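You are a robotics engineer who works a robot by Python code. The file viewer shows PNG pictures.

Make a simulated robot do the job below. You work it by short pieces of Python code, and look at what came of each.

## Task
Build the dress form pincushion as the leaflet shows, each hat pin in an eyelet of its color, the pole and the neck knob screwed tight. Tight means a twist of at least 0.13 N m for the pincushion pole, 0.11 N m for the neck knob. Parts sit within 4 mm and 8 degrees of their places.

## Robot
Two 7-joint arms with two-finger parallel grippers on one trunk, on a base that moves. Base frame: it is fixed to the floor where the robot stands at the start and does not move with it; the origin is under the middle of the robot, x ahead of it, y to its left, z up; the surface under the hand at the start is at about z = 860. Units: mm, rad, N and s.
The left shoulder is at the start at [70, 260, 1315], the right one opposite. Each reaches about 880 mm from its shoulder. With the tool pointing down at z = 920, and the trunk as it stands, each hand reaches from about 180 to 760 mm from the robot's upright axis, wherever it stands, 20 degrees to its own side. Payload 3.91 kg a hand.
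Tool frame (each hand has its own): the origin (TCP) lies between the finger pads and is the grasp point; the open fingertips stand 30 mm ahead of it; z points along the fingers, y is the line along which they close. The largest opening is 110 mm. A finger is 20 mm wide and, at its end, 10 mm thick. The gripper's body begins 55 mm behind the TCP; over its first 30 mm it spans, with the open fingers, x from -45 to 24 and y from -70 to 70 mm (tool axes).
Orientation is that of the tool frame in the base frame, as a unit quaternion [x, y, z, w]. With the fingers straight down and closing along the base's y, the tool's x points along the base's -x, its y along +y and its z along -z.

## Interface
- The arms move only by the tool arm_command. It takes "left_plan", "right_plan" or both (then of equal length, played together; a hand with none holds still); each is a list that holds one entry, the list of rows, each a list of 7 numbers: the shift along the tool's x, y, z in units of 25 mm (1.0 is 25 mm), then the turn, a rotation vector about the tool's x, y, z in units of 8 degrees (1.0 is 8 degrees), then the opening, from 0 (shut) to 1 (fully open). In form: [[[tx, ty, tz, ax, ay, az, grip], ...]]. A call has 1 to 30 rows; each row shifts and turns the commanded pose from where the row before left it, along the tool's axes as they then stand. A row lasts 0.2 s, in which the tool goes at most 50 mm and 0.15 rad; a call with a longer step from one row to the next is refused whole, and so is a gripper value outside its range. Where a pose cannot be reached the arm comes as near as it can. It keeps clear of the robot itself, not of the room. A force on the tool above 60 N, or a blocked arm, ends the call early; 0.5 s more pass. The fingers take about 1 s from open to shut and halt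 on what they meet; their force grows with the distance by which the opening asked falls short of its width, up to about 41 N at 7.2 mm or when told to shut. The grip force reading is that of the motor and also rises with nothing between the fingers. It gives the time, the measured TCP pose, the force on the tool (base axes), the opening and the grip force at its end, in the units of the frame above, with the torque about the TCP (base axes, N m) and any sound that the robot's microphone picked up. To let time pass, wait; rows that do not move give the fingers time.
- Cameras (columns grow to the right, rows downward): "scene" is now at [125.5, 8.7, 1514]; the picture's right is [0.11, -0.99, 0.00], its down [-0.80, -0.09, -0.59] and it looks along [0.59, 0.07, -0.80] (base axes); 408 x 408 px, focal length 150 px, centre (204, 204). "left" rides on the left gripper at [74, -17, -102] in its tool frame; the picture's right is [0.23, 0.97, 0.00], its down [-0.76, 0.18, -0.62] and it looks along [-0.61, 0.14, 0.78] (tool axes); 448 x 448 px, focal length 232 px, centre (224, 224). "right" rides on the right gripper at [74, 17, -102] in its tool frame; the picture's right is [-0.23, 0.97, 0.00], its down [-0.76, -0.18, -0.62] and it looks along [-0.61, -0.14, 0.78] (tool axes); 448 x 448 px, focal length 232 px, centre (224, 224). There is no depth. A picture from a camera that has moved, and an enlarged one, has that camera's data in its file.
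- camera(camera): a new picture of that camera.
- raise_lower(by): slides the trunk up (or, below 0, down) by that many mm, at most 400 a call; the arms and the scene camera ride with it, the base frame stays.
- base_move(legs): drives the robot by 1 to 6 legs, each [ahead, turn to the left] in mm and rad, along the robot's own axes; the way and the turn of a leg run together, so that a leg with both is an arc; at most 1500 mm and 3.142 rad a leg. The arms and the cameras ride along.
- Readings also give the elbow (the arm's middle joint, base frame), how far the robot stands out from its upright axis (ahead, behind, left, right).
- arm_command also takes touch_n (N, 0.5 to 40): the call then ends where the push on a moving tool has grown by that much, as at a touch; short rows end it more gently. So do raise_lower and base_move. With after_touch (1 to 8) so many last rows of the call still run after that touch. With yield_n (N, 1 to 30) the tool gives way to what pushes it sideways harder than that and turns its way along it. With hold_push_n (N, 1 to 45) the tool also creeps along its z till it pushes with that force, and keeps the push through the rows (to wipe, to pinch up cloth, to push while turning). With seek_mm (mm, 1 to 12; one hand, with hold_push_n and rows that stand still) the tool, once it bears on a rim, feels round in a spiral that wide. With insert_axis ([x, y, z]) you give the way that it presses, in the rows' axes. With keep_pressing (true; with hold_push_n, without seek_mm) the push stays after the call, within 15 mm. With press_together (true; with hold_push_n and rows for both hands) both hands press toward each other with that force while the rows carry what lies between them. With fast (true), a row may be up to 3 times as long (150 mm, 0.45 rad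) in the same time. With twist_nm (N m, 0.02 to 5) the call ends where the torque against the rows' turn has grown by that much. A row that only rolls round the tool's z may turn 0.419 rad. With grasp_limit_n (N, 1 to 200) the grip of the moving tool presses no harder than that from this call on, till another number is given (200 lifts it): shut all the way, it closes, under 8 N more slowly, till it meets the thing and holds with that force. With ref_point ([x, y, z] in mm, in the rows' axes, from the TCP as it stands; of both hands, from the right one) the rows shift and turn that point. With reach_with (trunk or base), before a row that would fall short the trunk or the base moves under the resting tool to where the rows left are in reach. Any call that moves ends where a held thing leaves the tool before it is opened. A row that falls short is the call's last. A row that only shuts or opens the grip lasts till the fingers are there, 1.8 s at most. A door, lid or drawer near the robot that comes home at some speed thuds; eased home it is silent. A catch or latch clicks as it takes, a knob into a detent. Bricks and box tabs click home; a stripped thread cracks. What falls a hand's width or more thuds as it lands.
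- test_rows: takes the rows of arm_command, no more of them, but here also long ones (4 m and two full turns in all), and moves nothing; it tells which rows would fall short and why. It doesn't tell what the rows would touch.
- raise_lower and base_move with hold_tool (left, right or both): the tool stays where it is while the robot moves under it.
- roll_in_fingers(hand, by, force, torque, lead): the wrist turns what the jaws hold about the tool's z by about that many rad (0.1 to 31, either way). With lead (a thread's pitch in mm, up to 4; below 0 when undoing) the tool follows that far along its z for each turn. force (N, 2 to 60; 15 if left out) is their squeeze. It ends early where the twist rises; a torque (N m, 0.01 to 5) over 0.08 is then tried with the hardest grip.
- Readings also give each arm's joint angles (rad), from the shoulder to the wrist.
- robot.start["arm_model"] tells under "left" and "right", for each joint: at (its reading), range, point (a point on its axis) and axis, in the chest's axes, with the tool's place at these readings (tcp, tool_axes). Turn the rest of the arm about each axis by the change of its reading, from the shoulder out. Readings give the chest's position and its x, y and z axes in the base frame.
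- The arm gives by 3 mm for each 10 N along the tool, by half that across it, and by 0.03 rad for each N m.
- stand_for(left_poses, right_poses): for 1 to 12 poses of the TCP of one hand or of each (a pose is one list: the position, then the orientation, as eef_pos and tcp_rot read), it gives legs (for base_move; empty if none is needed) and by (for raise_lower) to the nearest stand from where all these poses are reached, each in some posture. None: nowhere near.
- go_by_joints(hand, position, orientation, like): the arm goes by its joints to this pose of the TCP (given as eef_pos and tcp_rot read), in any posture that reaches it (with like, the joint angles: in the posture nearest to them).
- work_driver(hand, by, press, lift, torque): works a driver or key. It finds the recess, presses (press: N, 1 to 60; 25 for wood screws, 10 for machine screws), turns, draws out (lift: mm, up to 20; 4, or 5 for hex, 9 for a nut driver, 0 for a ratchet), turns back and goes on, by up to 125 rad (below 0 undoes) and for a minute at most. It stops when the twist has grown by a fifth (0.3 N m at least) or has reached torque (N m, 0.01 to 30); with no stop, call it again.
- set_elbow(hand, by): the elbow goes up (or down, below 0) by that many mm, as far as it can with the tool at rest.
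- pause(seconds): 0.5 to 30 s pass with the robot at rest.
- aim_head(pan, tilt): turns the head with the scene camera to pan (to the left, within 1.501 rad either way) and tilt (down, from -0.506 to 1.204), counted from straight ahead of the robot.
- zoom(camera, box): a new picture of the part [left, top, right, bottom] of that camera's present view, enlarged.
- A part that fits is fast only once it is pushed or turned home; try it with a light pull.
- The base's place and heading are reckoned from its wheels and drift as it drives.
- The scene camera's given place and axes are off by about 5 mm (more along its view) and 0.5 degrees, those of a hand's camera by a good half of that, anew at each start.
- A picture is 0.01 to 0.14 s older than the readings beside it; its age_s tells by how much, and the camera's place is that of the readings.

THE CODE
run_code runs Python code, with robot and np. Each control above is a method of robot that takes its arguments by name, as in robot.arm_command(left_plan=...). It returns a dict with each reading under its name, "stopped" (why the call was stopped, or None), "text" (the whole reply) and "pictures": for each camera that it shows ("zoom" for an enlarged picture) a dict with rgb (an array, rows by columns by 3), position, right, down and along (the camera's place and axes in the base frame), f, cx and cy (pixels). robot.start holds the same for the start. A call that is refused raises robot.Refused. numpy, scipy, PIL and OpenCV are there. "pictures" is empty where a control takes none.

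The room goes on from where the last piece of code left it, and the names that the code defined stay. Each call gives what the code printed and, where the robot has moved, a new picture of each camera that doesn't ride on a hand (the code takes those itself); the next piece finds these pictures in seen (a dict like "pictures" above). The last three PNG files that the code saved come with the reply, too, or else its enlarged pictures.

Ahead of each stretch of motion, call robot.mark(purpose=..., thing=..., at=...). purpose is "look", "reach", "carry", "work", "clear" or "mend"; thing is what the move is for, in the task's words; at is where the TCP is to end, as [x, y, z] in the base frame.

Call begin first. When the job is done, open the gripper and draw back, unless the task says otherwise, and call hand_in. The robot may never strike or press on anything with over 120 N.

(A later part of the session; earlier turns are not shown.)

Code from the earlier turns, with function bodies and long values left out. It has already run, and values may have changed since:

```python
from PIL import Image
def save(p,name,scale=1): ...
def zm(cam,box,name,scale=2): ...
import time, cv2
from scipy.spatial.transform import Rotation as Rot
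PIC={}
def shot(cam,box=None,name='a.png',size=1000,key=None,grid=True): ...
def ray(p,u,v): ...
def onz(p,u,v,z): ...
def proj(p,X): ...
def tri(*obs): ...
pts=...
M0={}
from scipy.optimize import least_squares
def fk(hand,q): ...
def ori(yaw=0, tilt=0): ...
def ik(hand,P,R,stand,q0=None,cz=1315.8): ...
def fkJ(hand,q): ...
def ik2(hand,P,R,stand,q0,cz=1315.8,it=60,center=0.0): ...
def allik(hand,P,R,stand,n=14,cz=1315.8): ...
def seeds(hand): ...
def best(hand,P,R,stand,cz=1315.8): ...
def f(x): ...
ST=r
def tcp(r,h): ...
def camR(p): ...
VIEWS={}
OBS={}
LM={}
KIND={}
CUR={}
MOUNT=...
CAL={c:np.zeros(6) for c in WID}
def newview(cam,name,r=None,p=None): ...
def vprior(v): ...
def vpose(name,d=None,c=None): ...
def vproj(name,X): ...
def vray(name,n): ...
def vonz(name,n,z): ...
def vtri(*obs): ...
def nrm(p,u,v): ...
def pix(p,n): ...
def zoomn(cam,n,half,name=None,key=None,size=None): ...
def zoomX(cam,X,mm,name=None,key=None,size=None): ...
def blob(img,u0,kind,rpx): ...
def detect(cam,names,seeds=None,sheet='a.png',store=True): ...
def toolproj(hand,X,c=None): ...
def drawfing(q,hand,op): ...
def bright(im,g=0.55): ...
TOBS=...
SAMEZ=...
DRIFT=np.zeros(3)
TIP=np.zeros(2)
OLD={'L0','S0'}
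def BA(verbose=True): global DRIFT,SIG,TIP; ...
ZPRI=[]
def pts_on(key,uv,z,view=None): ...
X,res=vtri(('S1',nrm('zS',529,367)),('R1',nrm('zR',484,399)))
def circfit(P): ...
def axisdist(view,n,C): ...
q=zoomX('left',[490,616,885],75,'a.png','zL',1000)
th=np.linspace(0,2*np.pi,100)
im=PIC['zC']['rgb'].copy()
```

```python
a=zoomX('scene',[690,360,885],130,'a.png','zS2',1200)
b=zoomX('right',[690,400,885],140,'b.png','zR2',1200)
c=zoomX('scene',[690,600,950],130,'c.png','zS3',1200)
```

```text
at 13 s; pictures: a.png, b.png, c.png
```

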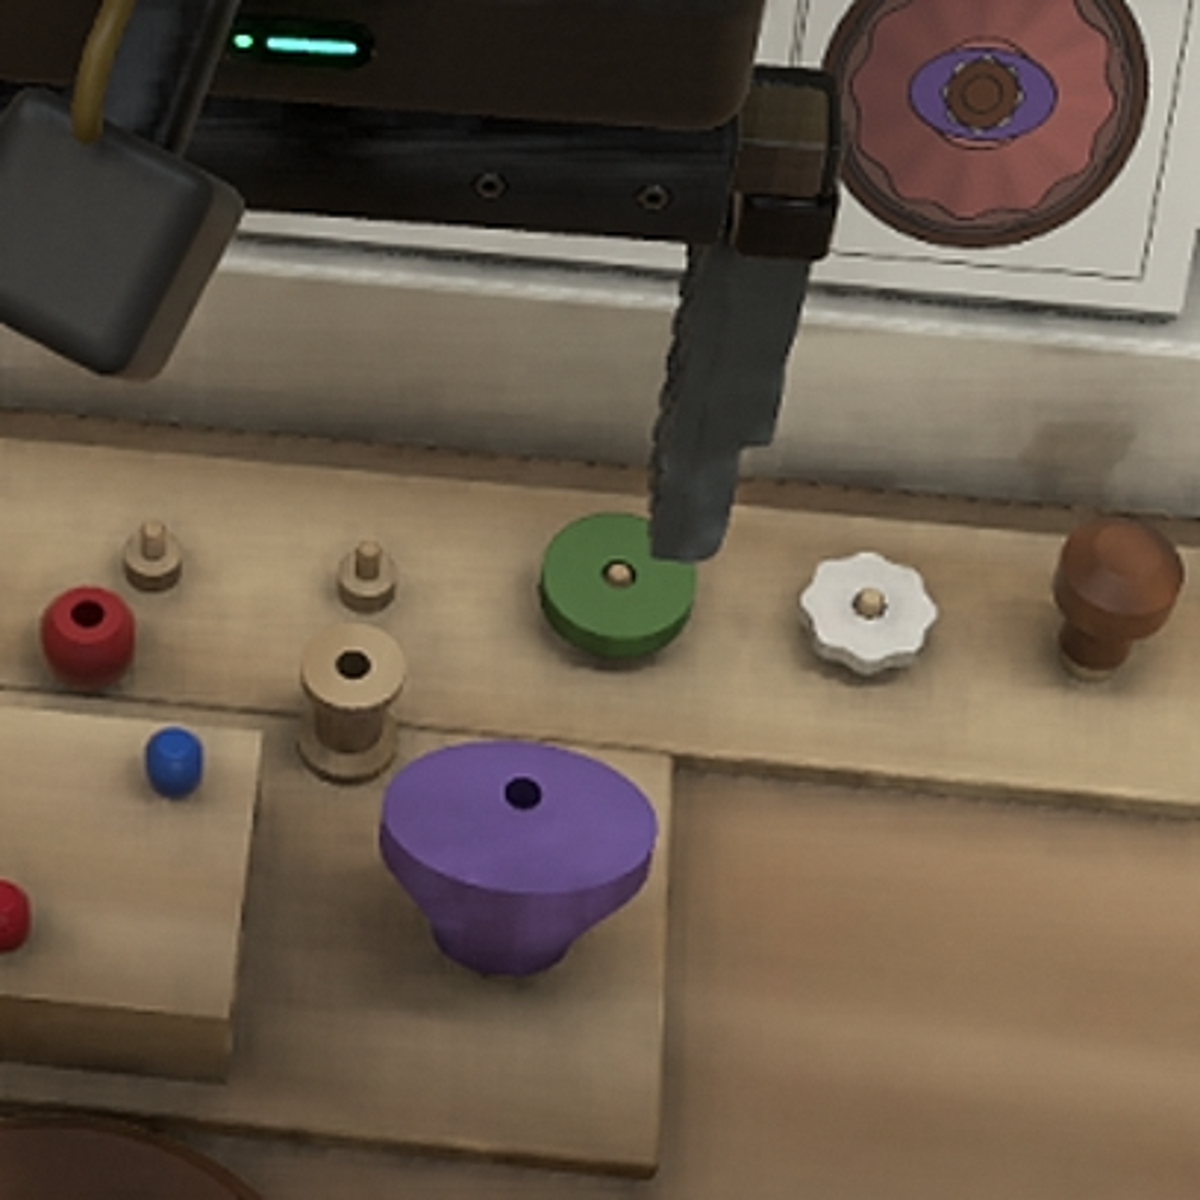

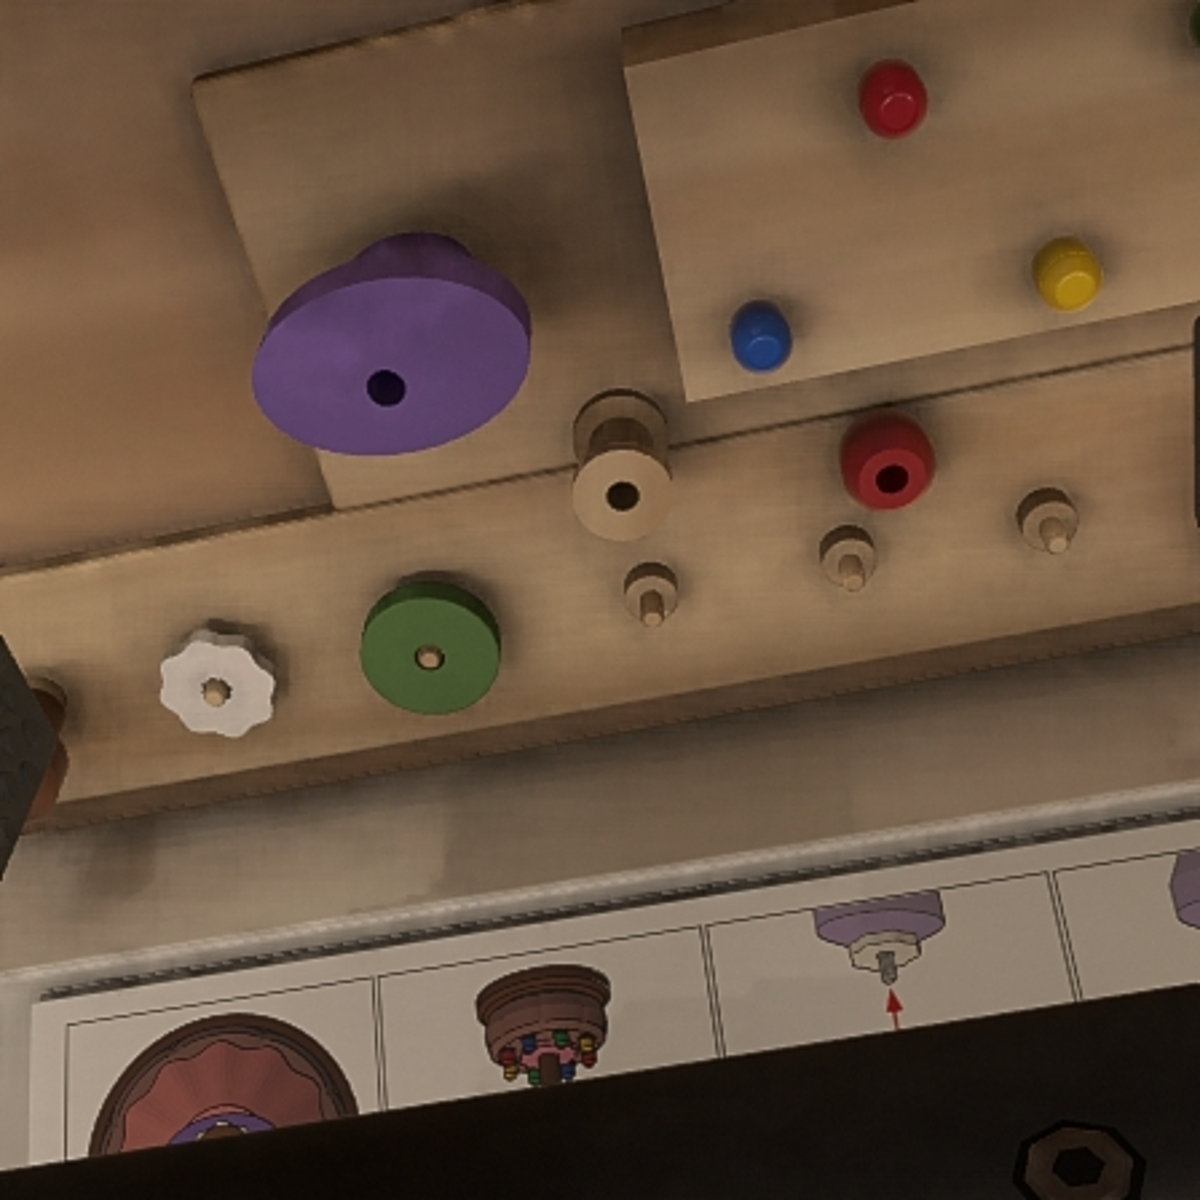

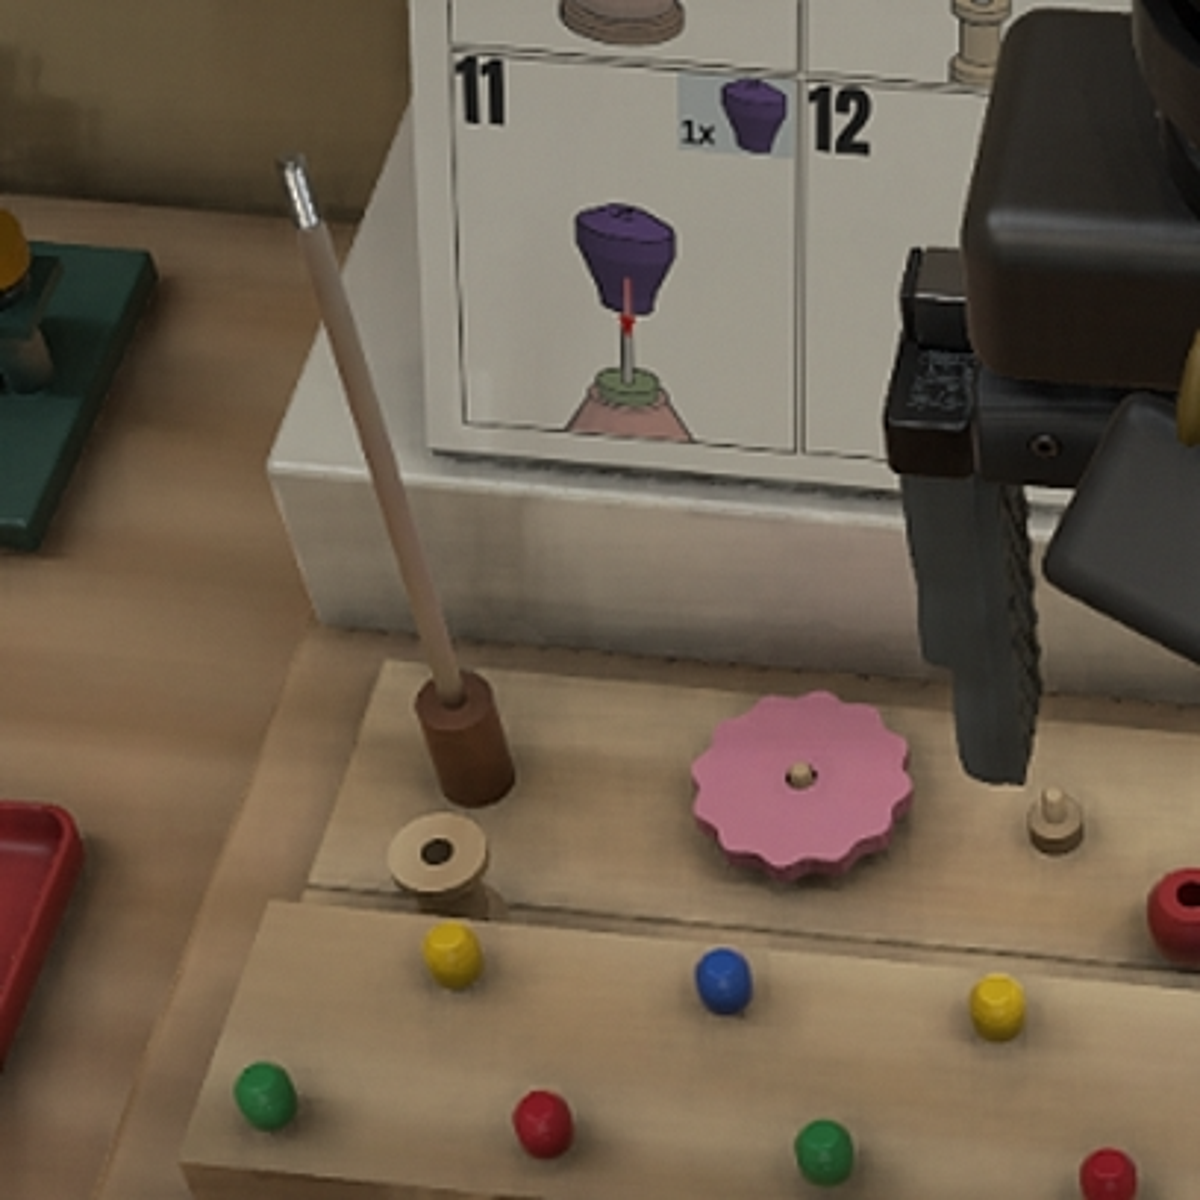

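```python
for k,(s_,r_) in {'blk_fr':((232,1018),(625,68)),'blk_br':((262,731),(687,402)),'blk_fr_bot':((226,1080),(622,30)),'board_fr':((656,1168),(194,83)),'pegA':((153,529),(851,580)),'pegB':((369,550),(653,616)),'belt':((620,571),(429,659)),'collar':((871,597),(215,696)),'leaf_br':((1180,317),(32,1002))}.items():
    X,res=vtri(('S1',nrm('zS2',*s_)),('R1',nrm('zR2',*r_))); print(k,X,res); M0[k]=X
    if k in('blk_fr','blk_br','pegA','pegB','belt','collar'):
        LM[k]=X; KIND[k]=('pt',2); OBS['S1'][k]=nrm('zS2',*s_); OBS['R1'][k]=nrm('zR2',*r_)
print('rosette',pts_on('zS3',[(801,770)],M0['pegA'][2]),'pole foot',pts_on('zS3',[(476,771)],864),'shelf',pts_on('zS3',[(320,622)],860))
o,d=vray('S1',nrm('zS3',291,160)); pf=pts_on('zS3',[(476,771)],864)[0]; t=((pf[:2]-o[:2])@d[:2])/(d[:2]@d[:2]); print('pole top',o+t*d)
o,d=vray('S1',nrm('zS3',452,700)); t=((pf[:2]-o[:2])@d[:2])/(d[:2]@d[:2]); print('ferrule top',o+t*d)
sx=pts_on('zS3',[(320,622)],860)[0]; o,d=vray('S1',nrm('zS3',270,468)); print('shelf top',o+d*(sx[0]-o[0])/d[0])
print('leaflet bl',pts_on('zS3',[(428,449)],M0['leaf_br'][2]))
# leaflet top-left from the two stands
print(tri((PIC['Sf'],284,324),(PIC['Sl'],826,475)))

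STATE={'r':ST,'grip':{'left':1.0,'right':1.0}}
CMD={h:tcp(ST,h) for h in('left','right')}
def show(r,h=None):
    for hh in([h] if h else('left','right')):
        P,R=tcp(r,hh); print(hh,'t',r['time'],'pos',P,'z-axis',R[:,2].round(3),'yaw %.1f'%np.degrees(np.arctan2(-R[1,0],-R[0,0])),'F',r[hh+'_ft_force'],'M',r[hh+'_moment'],'open',r[hh+'_opening'],'gf',r[hh+'_grasp_force'],'q',np.round(r[hh+'_joint angles'],2))
    if r['stopped']: print('STOPPED:',r['stopped'])
    known=('time','left_','right_','trunk','robot x','stands out','chest','head')
    for l in r['text'].split('\n'):
        if not l.startswith(known): print('>>',l)
def rows_from(P0,R0,poses,grips):
    rows=[]
    for (P,R),g in zip(poses,grips):
        d=R0.T@(P-P0)/25; w=Rot.from_matrix(R0.T@R).as_rotvec()/np.radians(8); rows.append([float(x) for x in(*d,*w,g)]); P0,R0=P,R
    return rows
def mkpath(P0,R0,wps,v=200,w=0.6,rad=30,acc=500,n=None):
    """wps: list of (P,R or None); corners rounded; returns poses at 0.2 s"""
    Ps=[np.array(P0,float)];Rs=[R0]
    for P,R in wps: Ps.append(np.array(P,float)); Rs.append(Rs[-1] if R is None else R)
    # dense polyline in a metric that counts turning too
    D=[];Q=[]
    for i in range(len(Ps)-1):
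        rv=Rot.from_matrix(Rs[i+1]@Rs[i].T).as_rotvec(); L=max(np.linalg.norm(Ps[i+1]-Ps[i]),np.linalg.norm(rv)*v/w,1e-3); m=max(2,int(L*2))
        for s in np.arange(m)/m: D.append(Ps[i]+s*(Ps[i+1]-Ps[i])); Q.append((Rot.from_rotvec(rv*s)*Rot.from_matrix(Rs[i])).as_quat())
    D.append(Ps[-1]);Q.append(Rot.from_matrix(Rs[-1]).as_quat()); D=np.array(D);Q=np.array(Q)
    for i in range(1,len(Q)):
        if Q[i]@Q[i-1]<0: Q[i]*=-1
    A=np.c_[D,Q]; k=min(int(rad*2),len(A)-1)
    if len(wps)>1 and k>1:
        pad=np.vstack([2*A[0]-A[k:0:-1],A,2*A[-1]-A[-2:-k-2:-1]]); ker=np.hanning(2*k+1); ker/=ker.sum()
        A=np.stack([np.convolve(pad[:,j],ker,'valid') for j in range(7)],1)
    RR=Rot.from_quat(A[:,3:]); ds=np.maximum(np.linalg.norm(np.diff(A[:,:3],axis=0),axis=1),(RR[1:]*RR[:-1].inv()).magnitude()*v/w)+1e-9; s=np.r_[0,np.cumsum(ds)]; L=s[-1]
    ta=min(v/acc,np.sqrt(L/acc)); vm=acc*ta; T=ta+L/vm; N=n or max(1,int(np.ceil(T/0.2))); t=np.arange(1,N+1)/N*T
    sv=np.where(t<ta,.5*acc*t**2,np.where(t>T-ta,L-.5*acc*(T-t)**2,.5*acc*ta**2+vm*(t-ta)))
    B=np.stack([np.interp(sv,s,A[:,j]) for j in range(7)],1)
    return [(b[:3],Rot.from_quat(b[3:]).as_matrix()) for b in B]
def plan(h,wps,grip=None,gfrac=(0,1),start=None,**kw):
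    P0,R0=start or CMD[h]; poses=mkpath(P0,R0,wps,**kw); g0=STATE['grip'][h]; N=len(poses)
    g=[g0 if grip is None else (grip if (i+1)/N>gfrac[0] else g0) for i in range(N)]
    return rows_from(P0,R0,poses,g),poses[-1],g[-1]
def after(r,ends):
    STATE['r']=r
    for h,(e,g) in ends.items():
        STATE['grip'][h]=g; P,R=tcp(r,h)
        CMD[h]=(P,R) if (r['stopped'] or e is None or np.linalg.norm(P-e[0])>4) else e
def go(h,wps,grip=None,gfrac=(0,1),test=True,opts={},still=0,**kw):
    rows,e,g=plan(h,wps,grip,gfrac,**kw); rows+=[[0,0,0,0,0,0,g]]*still
    if test:
        t=robot.test_rows(**{h+'_plan':[rows]})['text']
        if 'short' in t and not t.lower().startswith(('no row','all')): print('TEST',t); raise SystemExit
    r=robot.arm_command(**{h+'_plan':[rows]},**opts); after(r,{h:(e,g)}); show(r,h); return r
quat=lambda R:[float(x) for x in Rot.from_matrix(R).as_quat()]
def stand(): return (STATE['r']['chest position'][0],STATE['r']['chest position'][1],STATE['r']['robot x, y, heading'][2])
for h,P,R in(('right',[450,215,1020],ori(70,30)),('left',[490.3,615.9,975],ori(-67.5))):
    b=best(h,P,R,stand()); print(h,b)
    q0=np.array(ST[h+'_joint angles'])
    for s in np.linspace(0,1,9):
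        p,r_,pt,_=fkJ(h,q0+s*(b[0]-q0)); c=np.array(ST['chest position']); print('  ',(p+c).round(),r_[:,2],(pt[3]+c).round())
    rows,e,g=plan(h,[(P,R)]); print(len(rows),robot.test_rows(**{h+'_plan':[rows]})['text'])
```

```text
blk_fr [573.13 428.63 894.73] [0.4, 0.4]
blk_br [639.23 428.87 897.56] [0.07, 0.07]
blk_fr_bot [572.62 428.99 870.07] [0.04, 0.04]
board_fr [565.79 341.91 864.17] [0.45, 0.45]
pegA [692.74 457.64 891.7 ] [0.25, 0.25]
pegB [697.48 411.02 884.65] [0.23, 0.23]
belt [698.48 356.12 884.12] [0.28, 0.28]
collar [698.94 301.42 882.56] [0.31, 0.31]
leaf_br [751.46 241.49 923.87] [0.06, 0.06]
rosette [[692.56 562.69 891.7 ]] pole foot [[703.69 647.34 864.  ]] shelf [[747.96 699.42 860.  ]]
pole top [ 703.75  647.22 1058.94]
ferrule top [703.45 647.81 891.55]
shelf top [747.96 698.64 916.73]
leaflet bl [[751.99 660.02 923.87]]
(array([ 891.03,  644.64, 1194.99]), [2.1, 2.1])
right None
Traceback (most recent call last):
  File "code22", line 70, in <module>
    p,r_,pt,_=fkJ(h,q0+s*(b[0]-q0)); c=np.array(ST['chest position']); print('  ',(p+c).round(),r_[:,2],(pt[3]+c).round())
                          ~^^^
TypeError: 'NoneType' object is not subscriptable
at 13 s; pictures: none, as the robot has not moved
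```

```python
for P in([480,200,1020],[520,200,1020],[560,200,1020],[520,150,1040],[520,250,1020]):
    for yaw,tilt in((60,0),(75,20),(90,30),(75,30),(60,30)):
        b=best('right',P,ori(yaw,tilt),stand()); print(P,yaw,tilt,None if b is None else (b[0],round(b[1],2),b[2].round()))
```

```text
[480, 200, 1020] 60 0 (array([ 1.87,  0.44, -2.15,  2.38, -1.06, -0.12,  2.37]), np.float64(0.13), array([ 527.,    3., 1403.]))
[480, 200, 1020] 75 20 (array([ 1.7 ,  0.8 , -1.99,  2.45, -0.94, -0.28,  1.79]), np.float64(0.07), array([ 469., -112., 1340.]))
[480, 200, 1020] 90 30 (array([ 1.55,  0.97, -1.85,  2.36, -0.85, -0.1 ,  1.31]), np.float64(0.15), array([ 426., -155., 1302.]))
[480, 200, 1020] 75 30 (array([ 1.54,  0.98, -1.86,  2.44, -0.83, -0.29,  1.57]), np.float64(0.07), array([ 423., -158., 1300.]))
[480, 200, 1020] 60 30 None
[520, 200, 1020] 60 0 (array([ 1.86,  0.47, -2.13,  2.24, -1.08, -0.05,  2.22]), np.float64(0.28), array([ 525.,   -5., 1399.]))
[520, 200, 1020] 75 20 (array([ 1.68,  0.8 , -1.94,  2.31, -0.95, -0.19,  1.69]), np.float64(0.21), array([ 470., -111., 1336.]))
[520, 200, 1020] 90 30 (array([ 1.54,  0.94, -1.81,  2.22, -0.87, -0.01,  1.25]), np.float64(0.29), array([ 436., -147., 1301.]))
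[520, 200, 1020] 75 30 (array([ 1.54,  0.95, -1.82,  2.31, -0.84, -0.2 ,  1.51]), np.float64(0.2), array([ 431., -151., 1300.]))
[520, 200, 1020] 60 30 (array([ 1.55,  0.93, -1.86,  2.39, -0.85, -0.4 ,  1.81]), np.float64(0.12), array([ 437., -146., 1302.]))
[560, 200, 1020] 60 0 (array([ 1.85,  0.47, -2.13,  2.08, -1.08,  0.02,  2.09]), np.float64(0.39), array([ 526.,   -5., 1396.]))
[560, 200, 1020] 75 20 (array([ 1.68,  0.78, -1.92,  2.16, -0.95, -0.11,  1.6 ]), np.float64(0.35), array([ 476., -105., 1336.]))
[560, 200, 1020] 90 30 (array([ 1.56,  0.89, -1.81,  2.08, -0.87,  0.07,  1.18]), np.float64(0.43), array([ 449., -134., 1305.]))
[560, 200, 1020] 75 30 (array([ 1.53,  0.92, -1.78,  2.17, -0.86, -0.11,  1.45]), np.float64(0.34), array([ 441., -142., 1298.]))
[560, 200, 1020] 60 30 (array([ 1.53,  0.91, -1.79,  2.25, -0.86, -0.31,  1.74]), np.float64(0.26), array([ 443., -140., 1298.]))
[520, 150, 1040] 60 0 (array([ 1.92,  0.62, -2.15,  2.28, -1.11, -0.01,  2.11]), np.float64(0.23), array([ 495.,  -58., 1411.]))
[520, 150, 1040] 75 20 (array([ 1.75,  0.96, -1.95,  2.32, -0.98, -0.08,  1.58]), np.float64(0.2), array([ 426., -154., 1348.]))
[520, 150, 1040] 90 30 (array([ 1.61,  1.07, -1.81,  2.22, -0.92,  0.11,  1.15]), np.float64(0.29), array([ 395., -179., 1317.]))
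[520, 150, 1040] 75 30 (array([ 1.58,  1.11, -1.78,  2.31, -0.89, -0.07,  1.42]), np.float64(0.2), array([ 384., -186., 1311.]))
[520, 150, 1040] 60 30 (array([ 1.6 ,  1.11, -1.83,  2.39, -0.88, -0.26,  1.7 ]), np.float64(0.12), array([ 385., -186., 1314.]))
[520, 250, 1020] 60 0 (array([ 1.85,  0.32, -2.11,  2.19, -1.05, -0.03,  2.33]), np.float64(0.32), array([ 541.,   48., 1403.]))
[520, 250, 1020] 75 20 (array([ 1.69,  0.64, -1.95,  2.29, -0.93, -0.23,  1.84]), np.float64(0.22), array([ 506.,  -61., 1342.]))
[520, 250, 1020] 90 30 (array([ 1.54,  0.79, -1.81,  2.23, -0.85, -0.08,  1.37]), np.float64(0.29), array([ 474., -107., 1301.]))
[520, 250, 1020] 75 30 (array([ 1.55,  0.79, -1.84,  2.31, -0.83, -0.28,  1.65]), np.float64(0.2), array([ 474., -108., 1302.]))
[520, 250, 1020] 60 30 (array([ 1.58,  0.75, -1.9 ,  2.39, -0.85, -0.48,  1.98]), np.float64(0.13), array([ 484.,  -94., 1310.]))
at 13 s; pictures: none, as the robot has not moved
```

```python
TG={'right':([520,230,1010],ori(90,30)),'left':([490.3,615.9,1000],ori(-67.5))}; QL={}
for h,(P,R) in TG.items():
    b=best(h,P,R,stand()); print(h,b); QL[h]=b[0]
    q0=np.array(ST[h+'_joint angles'])
    for s in np.linspace(0,1,9):
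        p,r_,pt,_=fkJ(h,q0+s*(b[0]-q0)); c=np.array(ST['chest position']); print('  ',(p+c).round(),r_[:,2],(pt[3]+c).round())
    rows,e,g=plan(h,[(P,R)]); print(len(rows),robot.test_rows(**{h+'_plan':[rows]}))
```

```text
right (array([ 1.51,  0.85, -1.81,  2.22, -0.86, -0.07,  1.3 ]), np.float64(0.2976377797849077), array([ 459.02, -123.52, 1292.4 ]))
   [ 563.  414. 1113.] [-0.  0. -1.] [ 535.  182. 1434.]
   [ 569.  390. 1099.] [-0.03  0.07 -1.  ] [ 543.  140. 1417.]
   [ 571.  366. 1084.] [-0.05  0.15 -0.99] [ 546.   97. 1398.]
   [ 570.  341. 1069.] [-0.06  0.22 -0.97] [ 543.   55. 1378.]
   [ 565.  317. 1054.] [-0.06  0.29 -0.96] [ 535.   14. 1358.]
   [ 557.  293. 1041.] [-0.06  0.35 -0.93] [ 521.  -25. 1339.]
   [ 546.  269. 1028.] [-0.04  0.41 -0.91] [ 502.  -63. 1321.]
   [ 533.  245. 1018.] [-0.02  0.46 -0.89] [ 478.  -98. 1305.]
   [ 517.  222. 1009.] [ 0.01  0.5  -0.87] [ 449. -130. 1292.]
16 {'stopped': None, 'text': 'right hand would fall short: row 5, 6, 7, 8, 9, 10, 11, 12, 13, 14, 15 (row 5: joint 3, 7 at its end (1 is at the shoulder); short by 13.0 mm and 0.087 rad; another posture of the arm reaches the last pose; with reach_with the robot looks for a place from which the rows are in reach)', 'right hand would fall short': 'row 5, 6, 7, 8, 9, 10, 11, 12, 13, 14, 15 (row 5: joint 3, 7 at its end (1 is at the shoulder); short by 13.0 mm and 0.087 rad; another posture of the arm reaches the last pose; with reach_with the robot looks for a place from which the rows are in reach)', 'pictures': {}}
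left (array([ 1.8 ,  0.5 , -2.15,  2.3 , -1.08, -0.14,  2.08]), np.float64(0.2170010076718505), array([ 508.97,  820.19, 1378.8 ]))
   [ 449.  838. 1139.] [ 0.  0. -1.] [ 276.  967. 1507.]
   [ 426.  857. 1106.] [ 0.06 -0.13 -0.99] [ 217. 1008. 1449.]
   [ 417.  834. 1061.] [ 0.09 -0.29 -0.95] [ 195. 1029. 1372.]
   [ 424.  776. 1021.] [ 0.08 -0.44 -0.89] [ 214. 1032. 1296.]
   [437. 702. 998.] [ 0.02 -0.54 -0.84] [ 269. 1015. 1240.]
   [446. 632. 990.] [-0.07 -0.56 -0.83] [ 344.  982. 1220.]
   [450. 586. 988.] [-0.14 -0.47 -0.87] [ 422.  935. 1240.]
   [462. 577. 987.] [-0.13 -0.27 -0.95] [ 485.  877. 1296.]
   [494. 609. 999.] [-0. -0. -1.] [ 517.  812. 1378.]
12 {'stopped': None, 'text': 'left hand would fall short: row 10, 11, 12 (row 10: joint 1, 2 at its end (1 is at the shoulder); short by 24.0 mm and 0.105 rad; another posture of the arm reaches the last pose; with reach_with the robot looks for a place from which the rows are in reach)', 'left hand would fall short': 'row 10, 11, 12 (row 10: joint 1, 2 at its end (1 is at the shoulder); short by 24.0 mm and 0.105 rad; another posture of the arm reaches the last pose; with reach_with the robot looks for a place from which the rows are in reach)', 'pictures': {}}
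at 13 s; pictures: scene
```

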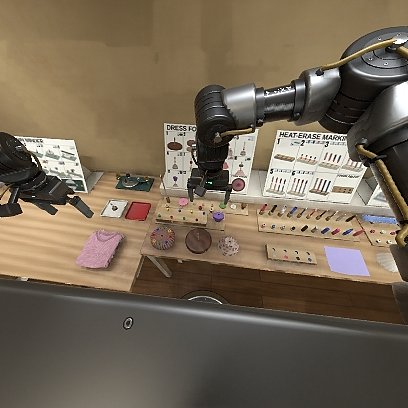

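```python
def gj(h,P,R,like):
    r=robot.go_by_joints(hand=h,position=[float(x) for x in P],orientation=quat(R),like=[float(x) for x in like])
    after(r,{h:((np.array(P,float),R),STATE['grip'][h])}); show(r,h); return r
robot.mark(purpose='clear',thing='right hand, to wait beside the pincushion base',at=[520,230,1010])
r=gj('right',*TG['right'],QL['right'])
robot.mark(purpose='reach',thing='cushion',at=[490,616,898])
r=gj('left',*TG['left'],QL['left'])
newview('left','L2',r); newview('right','R2',r); newview('scene','S2')
shot('left',None,'a.png',key='L2',size=1000); shot('right',None,'b.png',key='R2',size=1000)
```

```text
right t 18.2 pos [ 520.2  230.2 1009.9] z-axis [ 0.    0.5  -0.87] yaw 90.0 F [0.0, 0.4, 0.7] M [-0.02, -0.02, 0.02] open 110.1 gf 0.0 q [ 1.53  0.84 -1.83  2.21 -0.84 -0.07  1.3 ]
left t 22.9 pos [491.5 616.  999.2] z-axis [ 0. -0. -1.] yaw -67.6 F [0.3, 0.0, 0.7] M [-0.03, -0.04, 0.0] open 109.9 gf 0.0 q [ 1.78  0.52 -2.1   2.3  -1.12 -0.14  2.08]
at 23 s; pictures: scene, a.png, b.png
```

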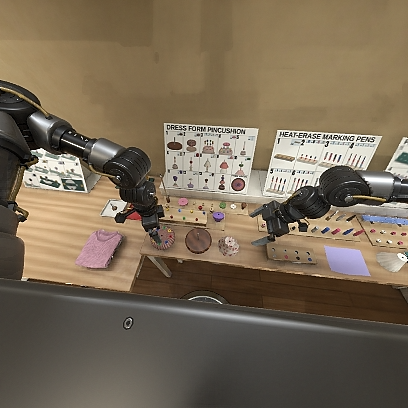

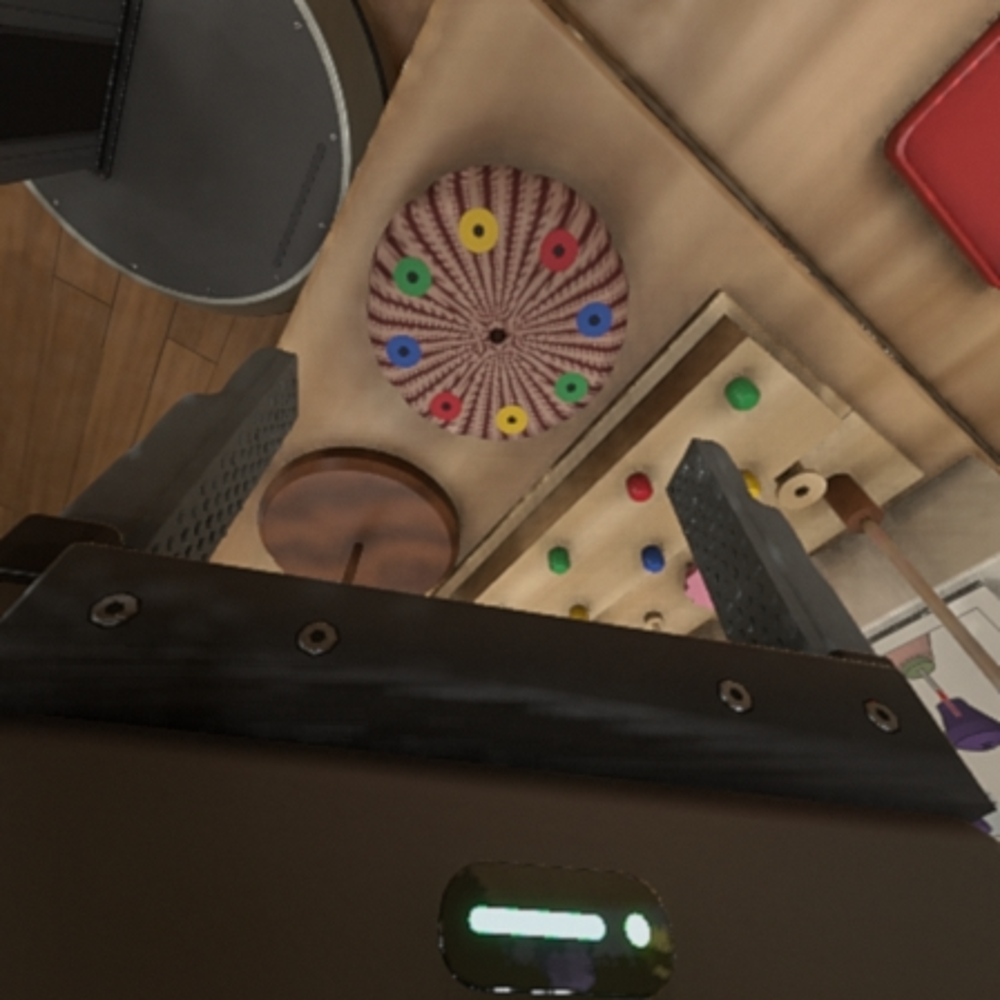

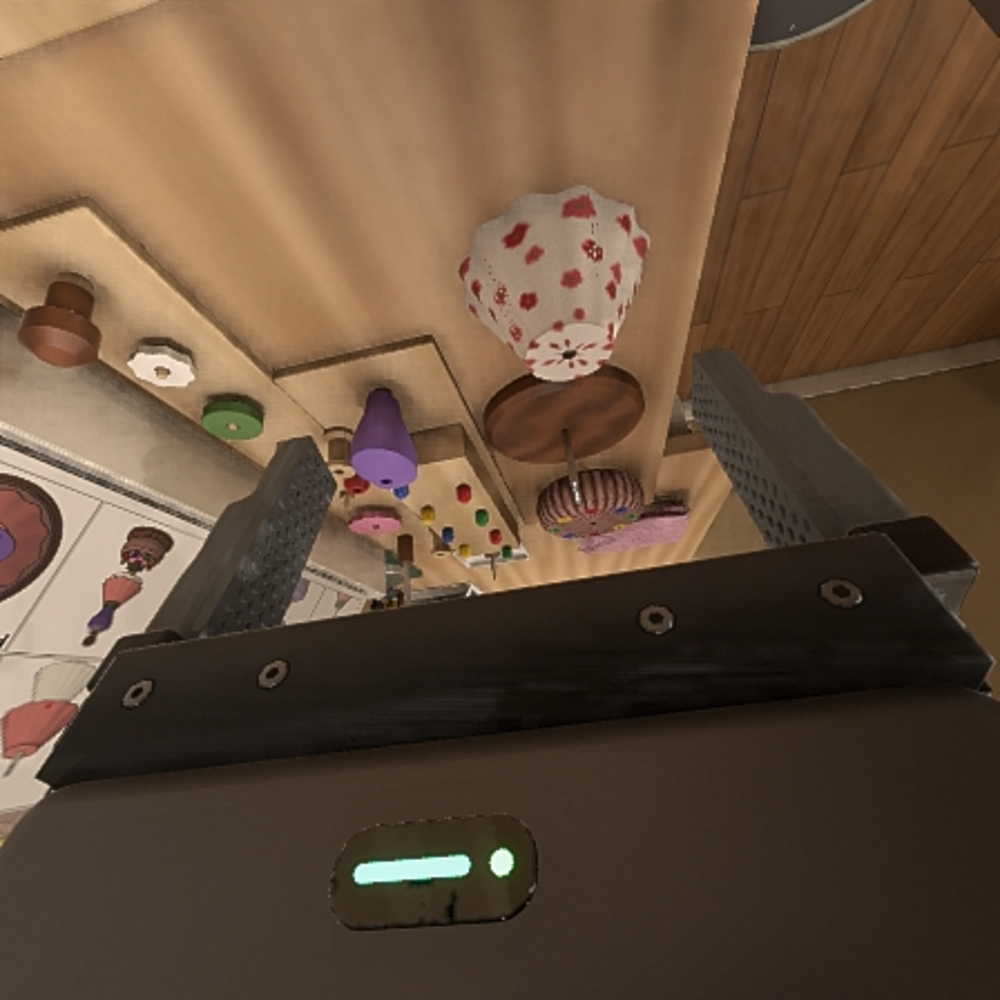

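```python
EY=SAMEZ[0]; PINS=SAMEZ[1]
detect('left',EY+['eC','pG2','pR2','pG1','pB2','sp2'],sheet='a.png')
detect('right',['pR1','pG1','pR2','pG2','pY1','pB2','pY2','bod','skirt','sp1'],sheet='b.png')
zoomX('right',[510,470,915],60,'c.png','zR',1000)
```

```text
at 23 s; pictures: a.png, b.png, c.png
```

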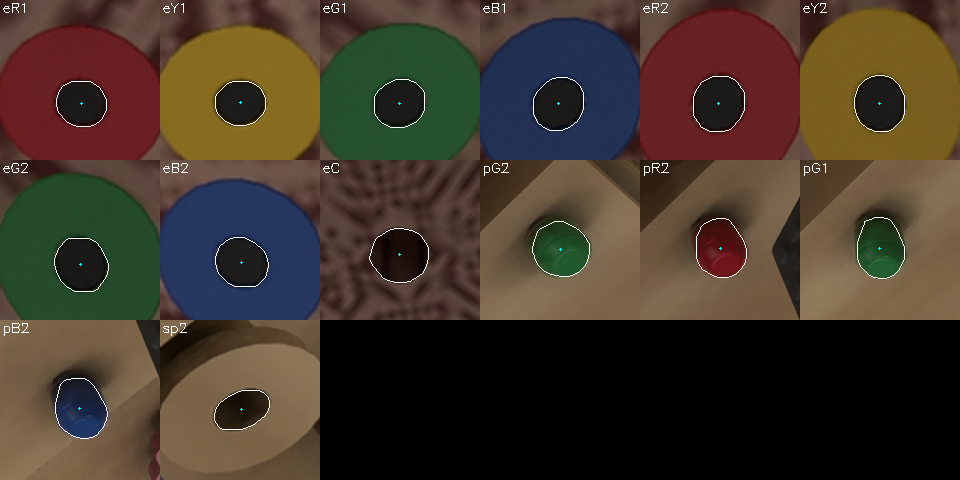

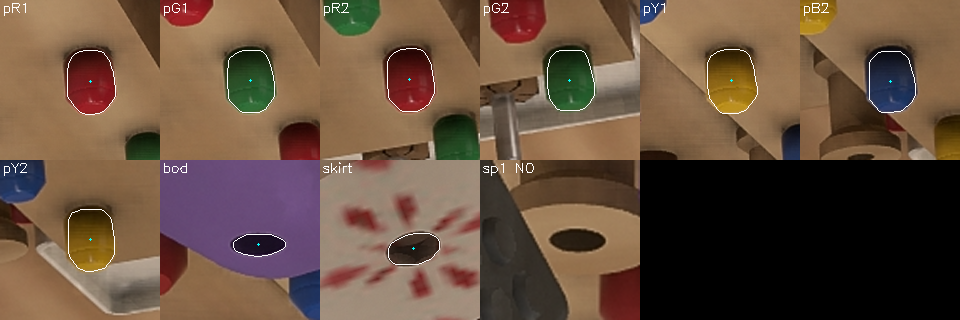

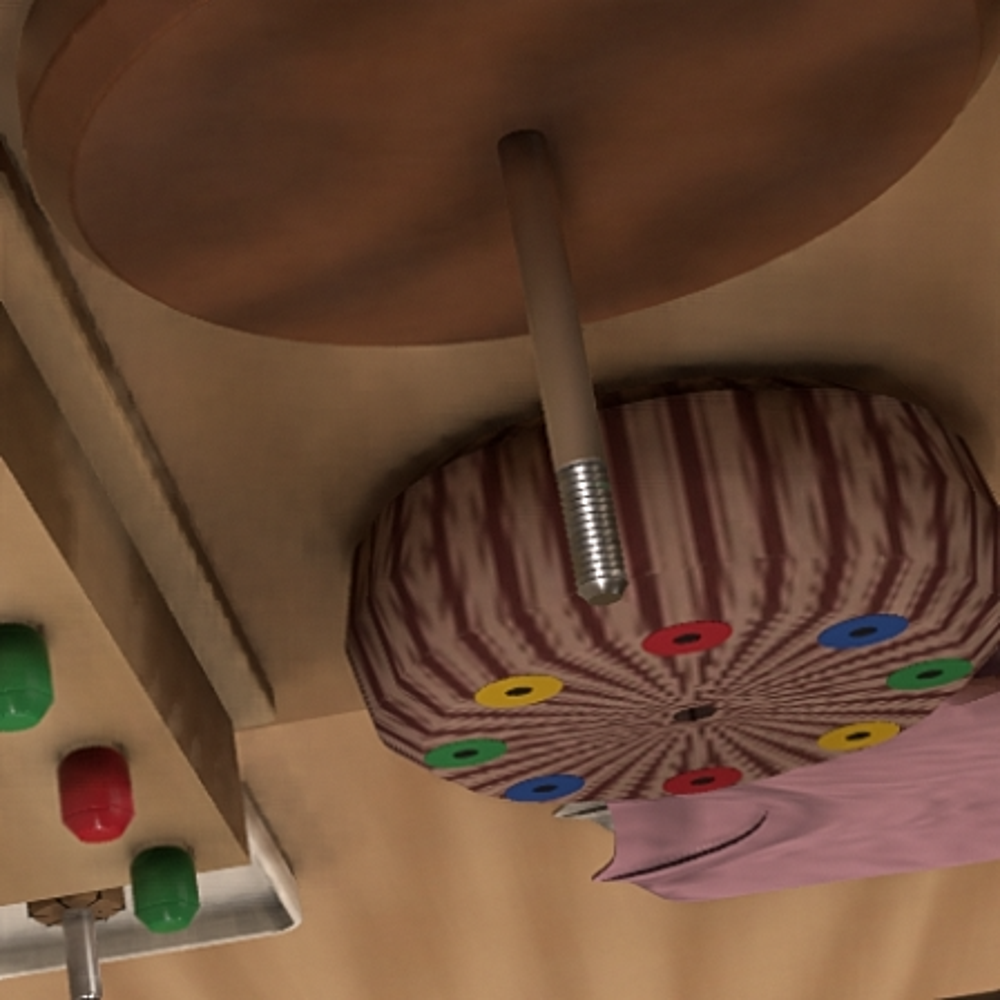

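```python
for k,u in {'eR1':(687,637.5),'eY1':(519,691),'eG1':(466,753.5),'eB1':(544,788.5),'eR2':(702,781),'eY2':(858,736),'eG2':(930,674),'eB2':(863,632),'stud':(603,597)}.items(): OBS['R2'][k]=nrm('zR',*u)
for k in('pegA','pegB'): OBS['S1'].pop(k); OBS['R1'].pop(k)
BA()
for k in LM: print(k,LM[k],SIG.get(k))
def toolpose(name):
    v=VIEWS[name]; h=v['cam']; P,R=vpose(name); t,Rm=MOUNT[h]; c=CAL[h]
    Rc=Rm@Rot.from_rotvec(c[3:]).as_matrix(); tc=t+Rm@c[:3]; Rt=R@Rc.T; return P-Rt@tc,Rt
for n in('L2','R2'):
    P,R=toolpose(n); print(n,P,R[:,2].round(4),'cmd',CMD[VIEWS[n]['cam']][0])
print(axisdist('R2',nrm('zR',520,140),LM['stud']),axisdist('R2',nrm('zR',581,466),LM['stud']))
```

```text
cost 60.0 dof 203 drift [ 2.54 -3.14  1.79] tip [-0.4   0.58]
scene [ 1.38  1.23  4.54 -0.24  0.5   0.2 ] +- [1.29 1.5  1.39 0.24 0.22 0.2 ]
left [ 0.87 -1.51  3.65  0.5  -0.29  0.03] +- [0.31 0.52 0.76 0.19 0.17 0.14]
right [ 0.74 -1.27 -1.33  0.04 -0.36  0.18] +- [0.33 0.49 0.77 0.15 0.17 0.14]
S1 rms mm 0.20 worst blk_fr 0.54 d [ 0.22  0.01 -0.17  0.04  0.06 -0.  ]
L1 rms mm 0.04 worst pR2 0.07 d [-0.3  -0.04  0.1  -0.03 -0.04  0.  ]
R1 rms mm 0.11 worst blk_fr 0.26 d [ 0.23  0.24 -0.14  0.02  0.01  0.09]
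L0 rms mm 0.33 worst pR2 0.61 d [-0.09 -0.22  0.16  0.07 -0.02 -0.02]
S0 rms mm 0.48 worst bead 1.46 d [-0.2   0.01  0.21 -0.06 -0.02  0.02]
L2 rms mm 0.09 worst pG2 0.29 d [-0.24 -0.58 -0.34  0.15 -0.1   0.03]
R2 rms mm 0.10 worst pB2 0.26 d [-0.39  0.19 -0.22 -0.1  -0.1  -0.04]
eR1 [489.73 577.63 899.87] [0.41 0.38 0.72]
eY1 [516.59 588.72 899.87] [0.42 0.38 0.72]
eG1 [527.7  615.52 899.87] [0.43 0.39 0.72]
eB1 [516.67 642.36 899.87] [0.44 0.39 0.73]
eR2 [489.89 653.49 899.88] [0.44 0.39 0.73]
eY2 [463.04 642.4  899.89] [0.44 0.39 0.73]
eG2 [451.86 615.58 899.87] [0.43 0.39 0.73]
eB2 [462.95 588.76 899.93] [0.42 0.39 0.72]
eC [489.82 615.63 899.67] [0.43 0.39 0.75]
pR1 [586.31 475.79 902.84] [0.44 0.43 0.73]
pG1 [586.41 535.68 902.84] [0.44 0.42 0.74]
pR2 [586.44 595.59 902.81] [0.46 0.41 0.74]
pG2 [586.55 655.41 902.88] [0.49 0.46 0.74]
pB1 [626.55 445.65 902.85] [0.51 0.46 0.74]
pY1 [626.39 505.62 902.84] [0.48 0.44 0.74]
pB2 [626.49 565.58 902.93] [0.48 0.43 0.74]
pY2 [626.37 625.3  902.84] [0.51 0.49 0.74]
bod [609.14 375.96 929.76] [0.42 0.45 0.69]
sp1 [657.77 411.55 897.68] [0.52 0.47 0.79]
sp2 [656.42 637.87 897.6 ] [0.54 0.47 0.78]
bead [673.55 469.76 884.49] [0.86 0.47 1.39]
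skirt [492.72 321.02 909.72] [0.43 0.49 0.69]
stud [501.   456.62 935.42] [0.38 0.38 0.7 ]
blk_fr [572.35 428.91 896.33] [0.78 0.48 1.95]
blk_br [638.6  428.94 898.79] [1.63 0.49 2.96]
pegA [692.74 457.64 891.7 ] None
pegB [697.48 411.02 884.65] None
belt [697.24 356.37 886.03] [1.84 0.77 2.7 ]
collar [697.44 301.89 884.8 ] [1.41 0.89 2.05]
L2 [490.26 616.23 999.68] [ 0. -0. -1.] cmd [ 490.3  615.9 1000. ]
R2 [ 519.93  231.29 1009.68] [ 0.    0.5  -0.87] cmd [ 520.  230. 1010.]
(0.1, 875.6) (0.1, 919.1)
at 23 s; pictures: none, as the robot has not moved
```

```python
def sync(name):
    h=VIEWS[name]['cam']; CMD[h]=toolpose(name)
sync('L2'); C=LM['eC']
r=go('left',[([C[0],C[1],934],ori(-67.5))],v=120)
newview('left','L3',r); detect('left',EY+['eC','pG2','pR2','pG1','pB2','sp2'],sheet='a.png'); BA()
P,R=toolpose('L3'); print(P,R[:,2].round(4),'cushion in tool',R.T@(LM['eC']-P))
shot('left',[90,90,370,300],'b.png',key='z',size=1100)
```

```text
left t 24.2 pos [489.2 616.5 933.8] z-axis [-0.  0. -1.] yaw -67.2 F [0.4, 0.6, 0.3] M [0.02, -0.04, 0.01] open 109.9 gf 0.1 q [ 1.61  0.5  -2.14  2.18 -1.09 -0.27  1.99]
>> left joints allow a turn about the tool's z of: [4.887, -1.047]
cost 65.0 dof 227 drift [ 2.69 -3.15  1.78] tip [-0.37  0.59]
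scene [ 1.42  1.11  4.45 -0.25  0.5   0.17] +- [1.28 1.5  1.35 0.24 0.22 0.2 ]
left [ 1.01 -1.53  3.66  0.5  -0.35 -0.03] +- [0.29 0.5  0.71 0.17 0.15 0.13]
right [ 0.74 -1.25 -1.39  0.06 -0.36  0.16] +- [0.32 0.49 0.75 0.15 0.16 0.13]
L1 rms mm 0.04 worst pR2 0.10 d [-0.31 -0.18  0.09 -0.01 -0.04  0.03]
R1 rms mm 0.12 worst blk_fr 0.27 d [ 0.17  0.23 -0.19  0.04  0.    0.08]
L0 rms mm 0.34 worst pR2 0.63 d [-0.09 -0.2   0.12  0.06 -0.01 -0.  ]
S0 rms mm 0.48 worst bead 1.49 d [-0.19 -0.01  0.22 -0.04 -0.02  0.02]
L2 rms mm 0.06 worst pG2 0.20 d [-0.45 -0.56 -0.47  0.12 -0.11  0.06]
R2 rms mm 0.10 worst pB2 0.25 d [-0.28  0.22 -0.23 -0.11 -0.08 -0.04]
L3 rms mm 0.10 worst pG2 0.33 d [ 0.46  0.05  0.21  0.02  0.03 -0.08]
[490.25 616.33 934.5 ] [-0.  0. -1.] cushion in tool [-0.62 -0.88 34.73]
at 24 s; pictures: scene, a.png, b.png
```

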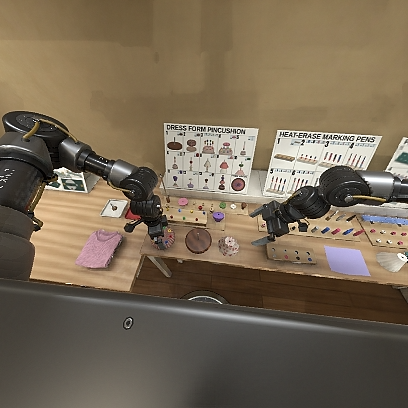

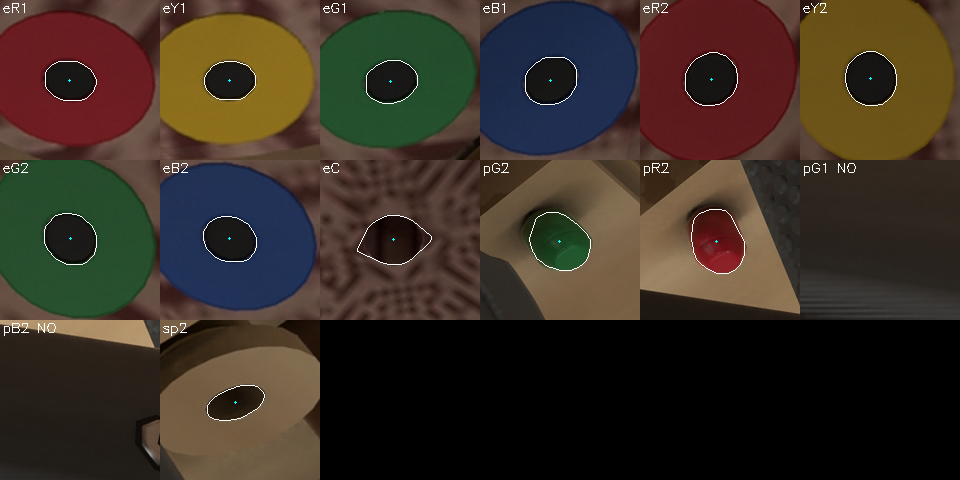

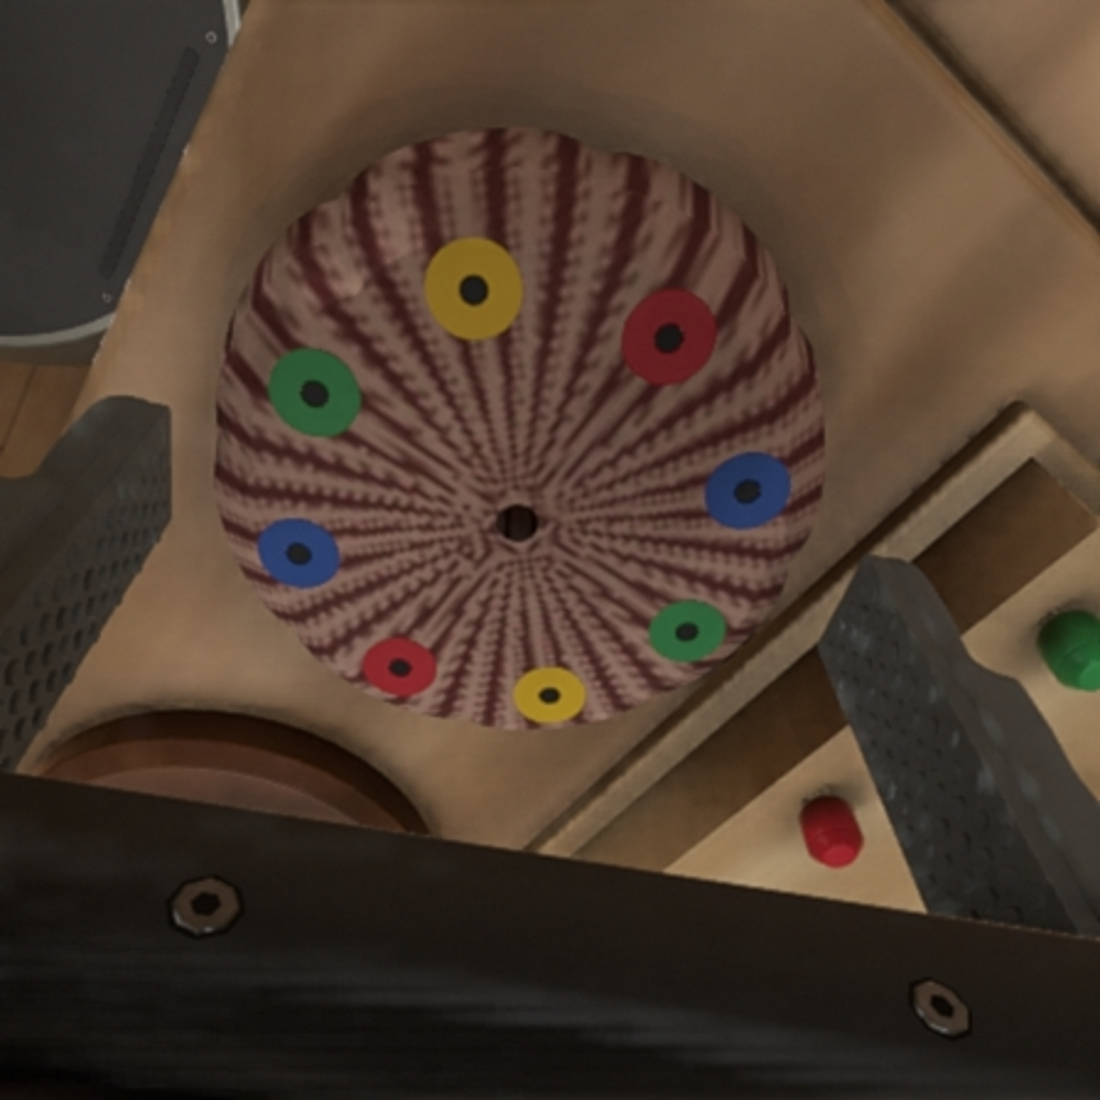

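```python
OBS['L3'].pop('eC',None); sync('L3'); C=LM['eC']
r=go('left',[([C[0],C[1],931],ori(-67.5)),([C[0],C[1],903],None)],v=25,rad=1,opts=dict(touch_n=6))
if not r['stopped'] and abs(r['left_eef_pos'][2]-903)<2:
    r=robot.arm_command(left_plan=[[[0,0,0,0,0,0,0.85]]],grasp_limit_n=20); STATE['grip']['left']=0.85; STATE['r']=r; show(r,'left')
newview('left','L4',r); shot('left',[90,90,370,300],'b.png',key='z',size=1100)
```

```text
left t 26.1 pos [489.6 615.1 901.9] z-axis [-0.  0. -1.] yaw -67.6 F [-0.3, 0.3, 1.0] M [0.03, -0.01, -0.01] open 109.9 gf 0.1 q [ 1.54  0.48 -2.17  2.12 -1.04 -0.33  1.93]
>> left joints allow a turn about the tool's z of: [4.887, -1.047]
left t 26.7 pos [489.7 615.  901.8] z-axis [-0.  0. -1.] yaw -67.6 F [-0.3, -0.5, 0.9] M [0.0, 0.02, 0.0] open 108.4 gf 19.6 q [ 1.54  0.48 -2.17  2.12 -1.04 -0.32  1.93]
>> left joints allow a turn about the tool's z of: [4.887, -1.047]
at 27 s; pictures: scene, b.png
```

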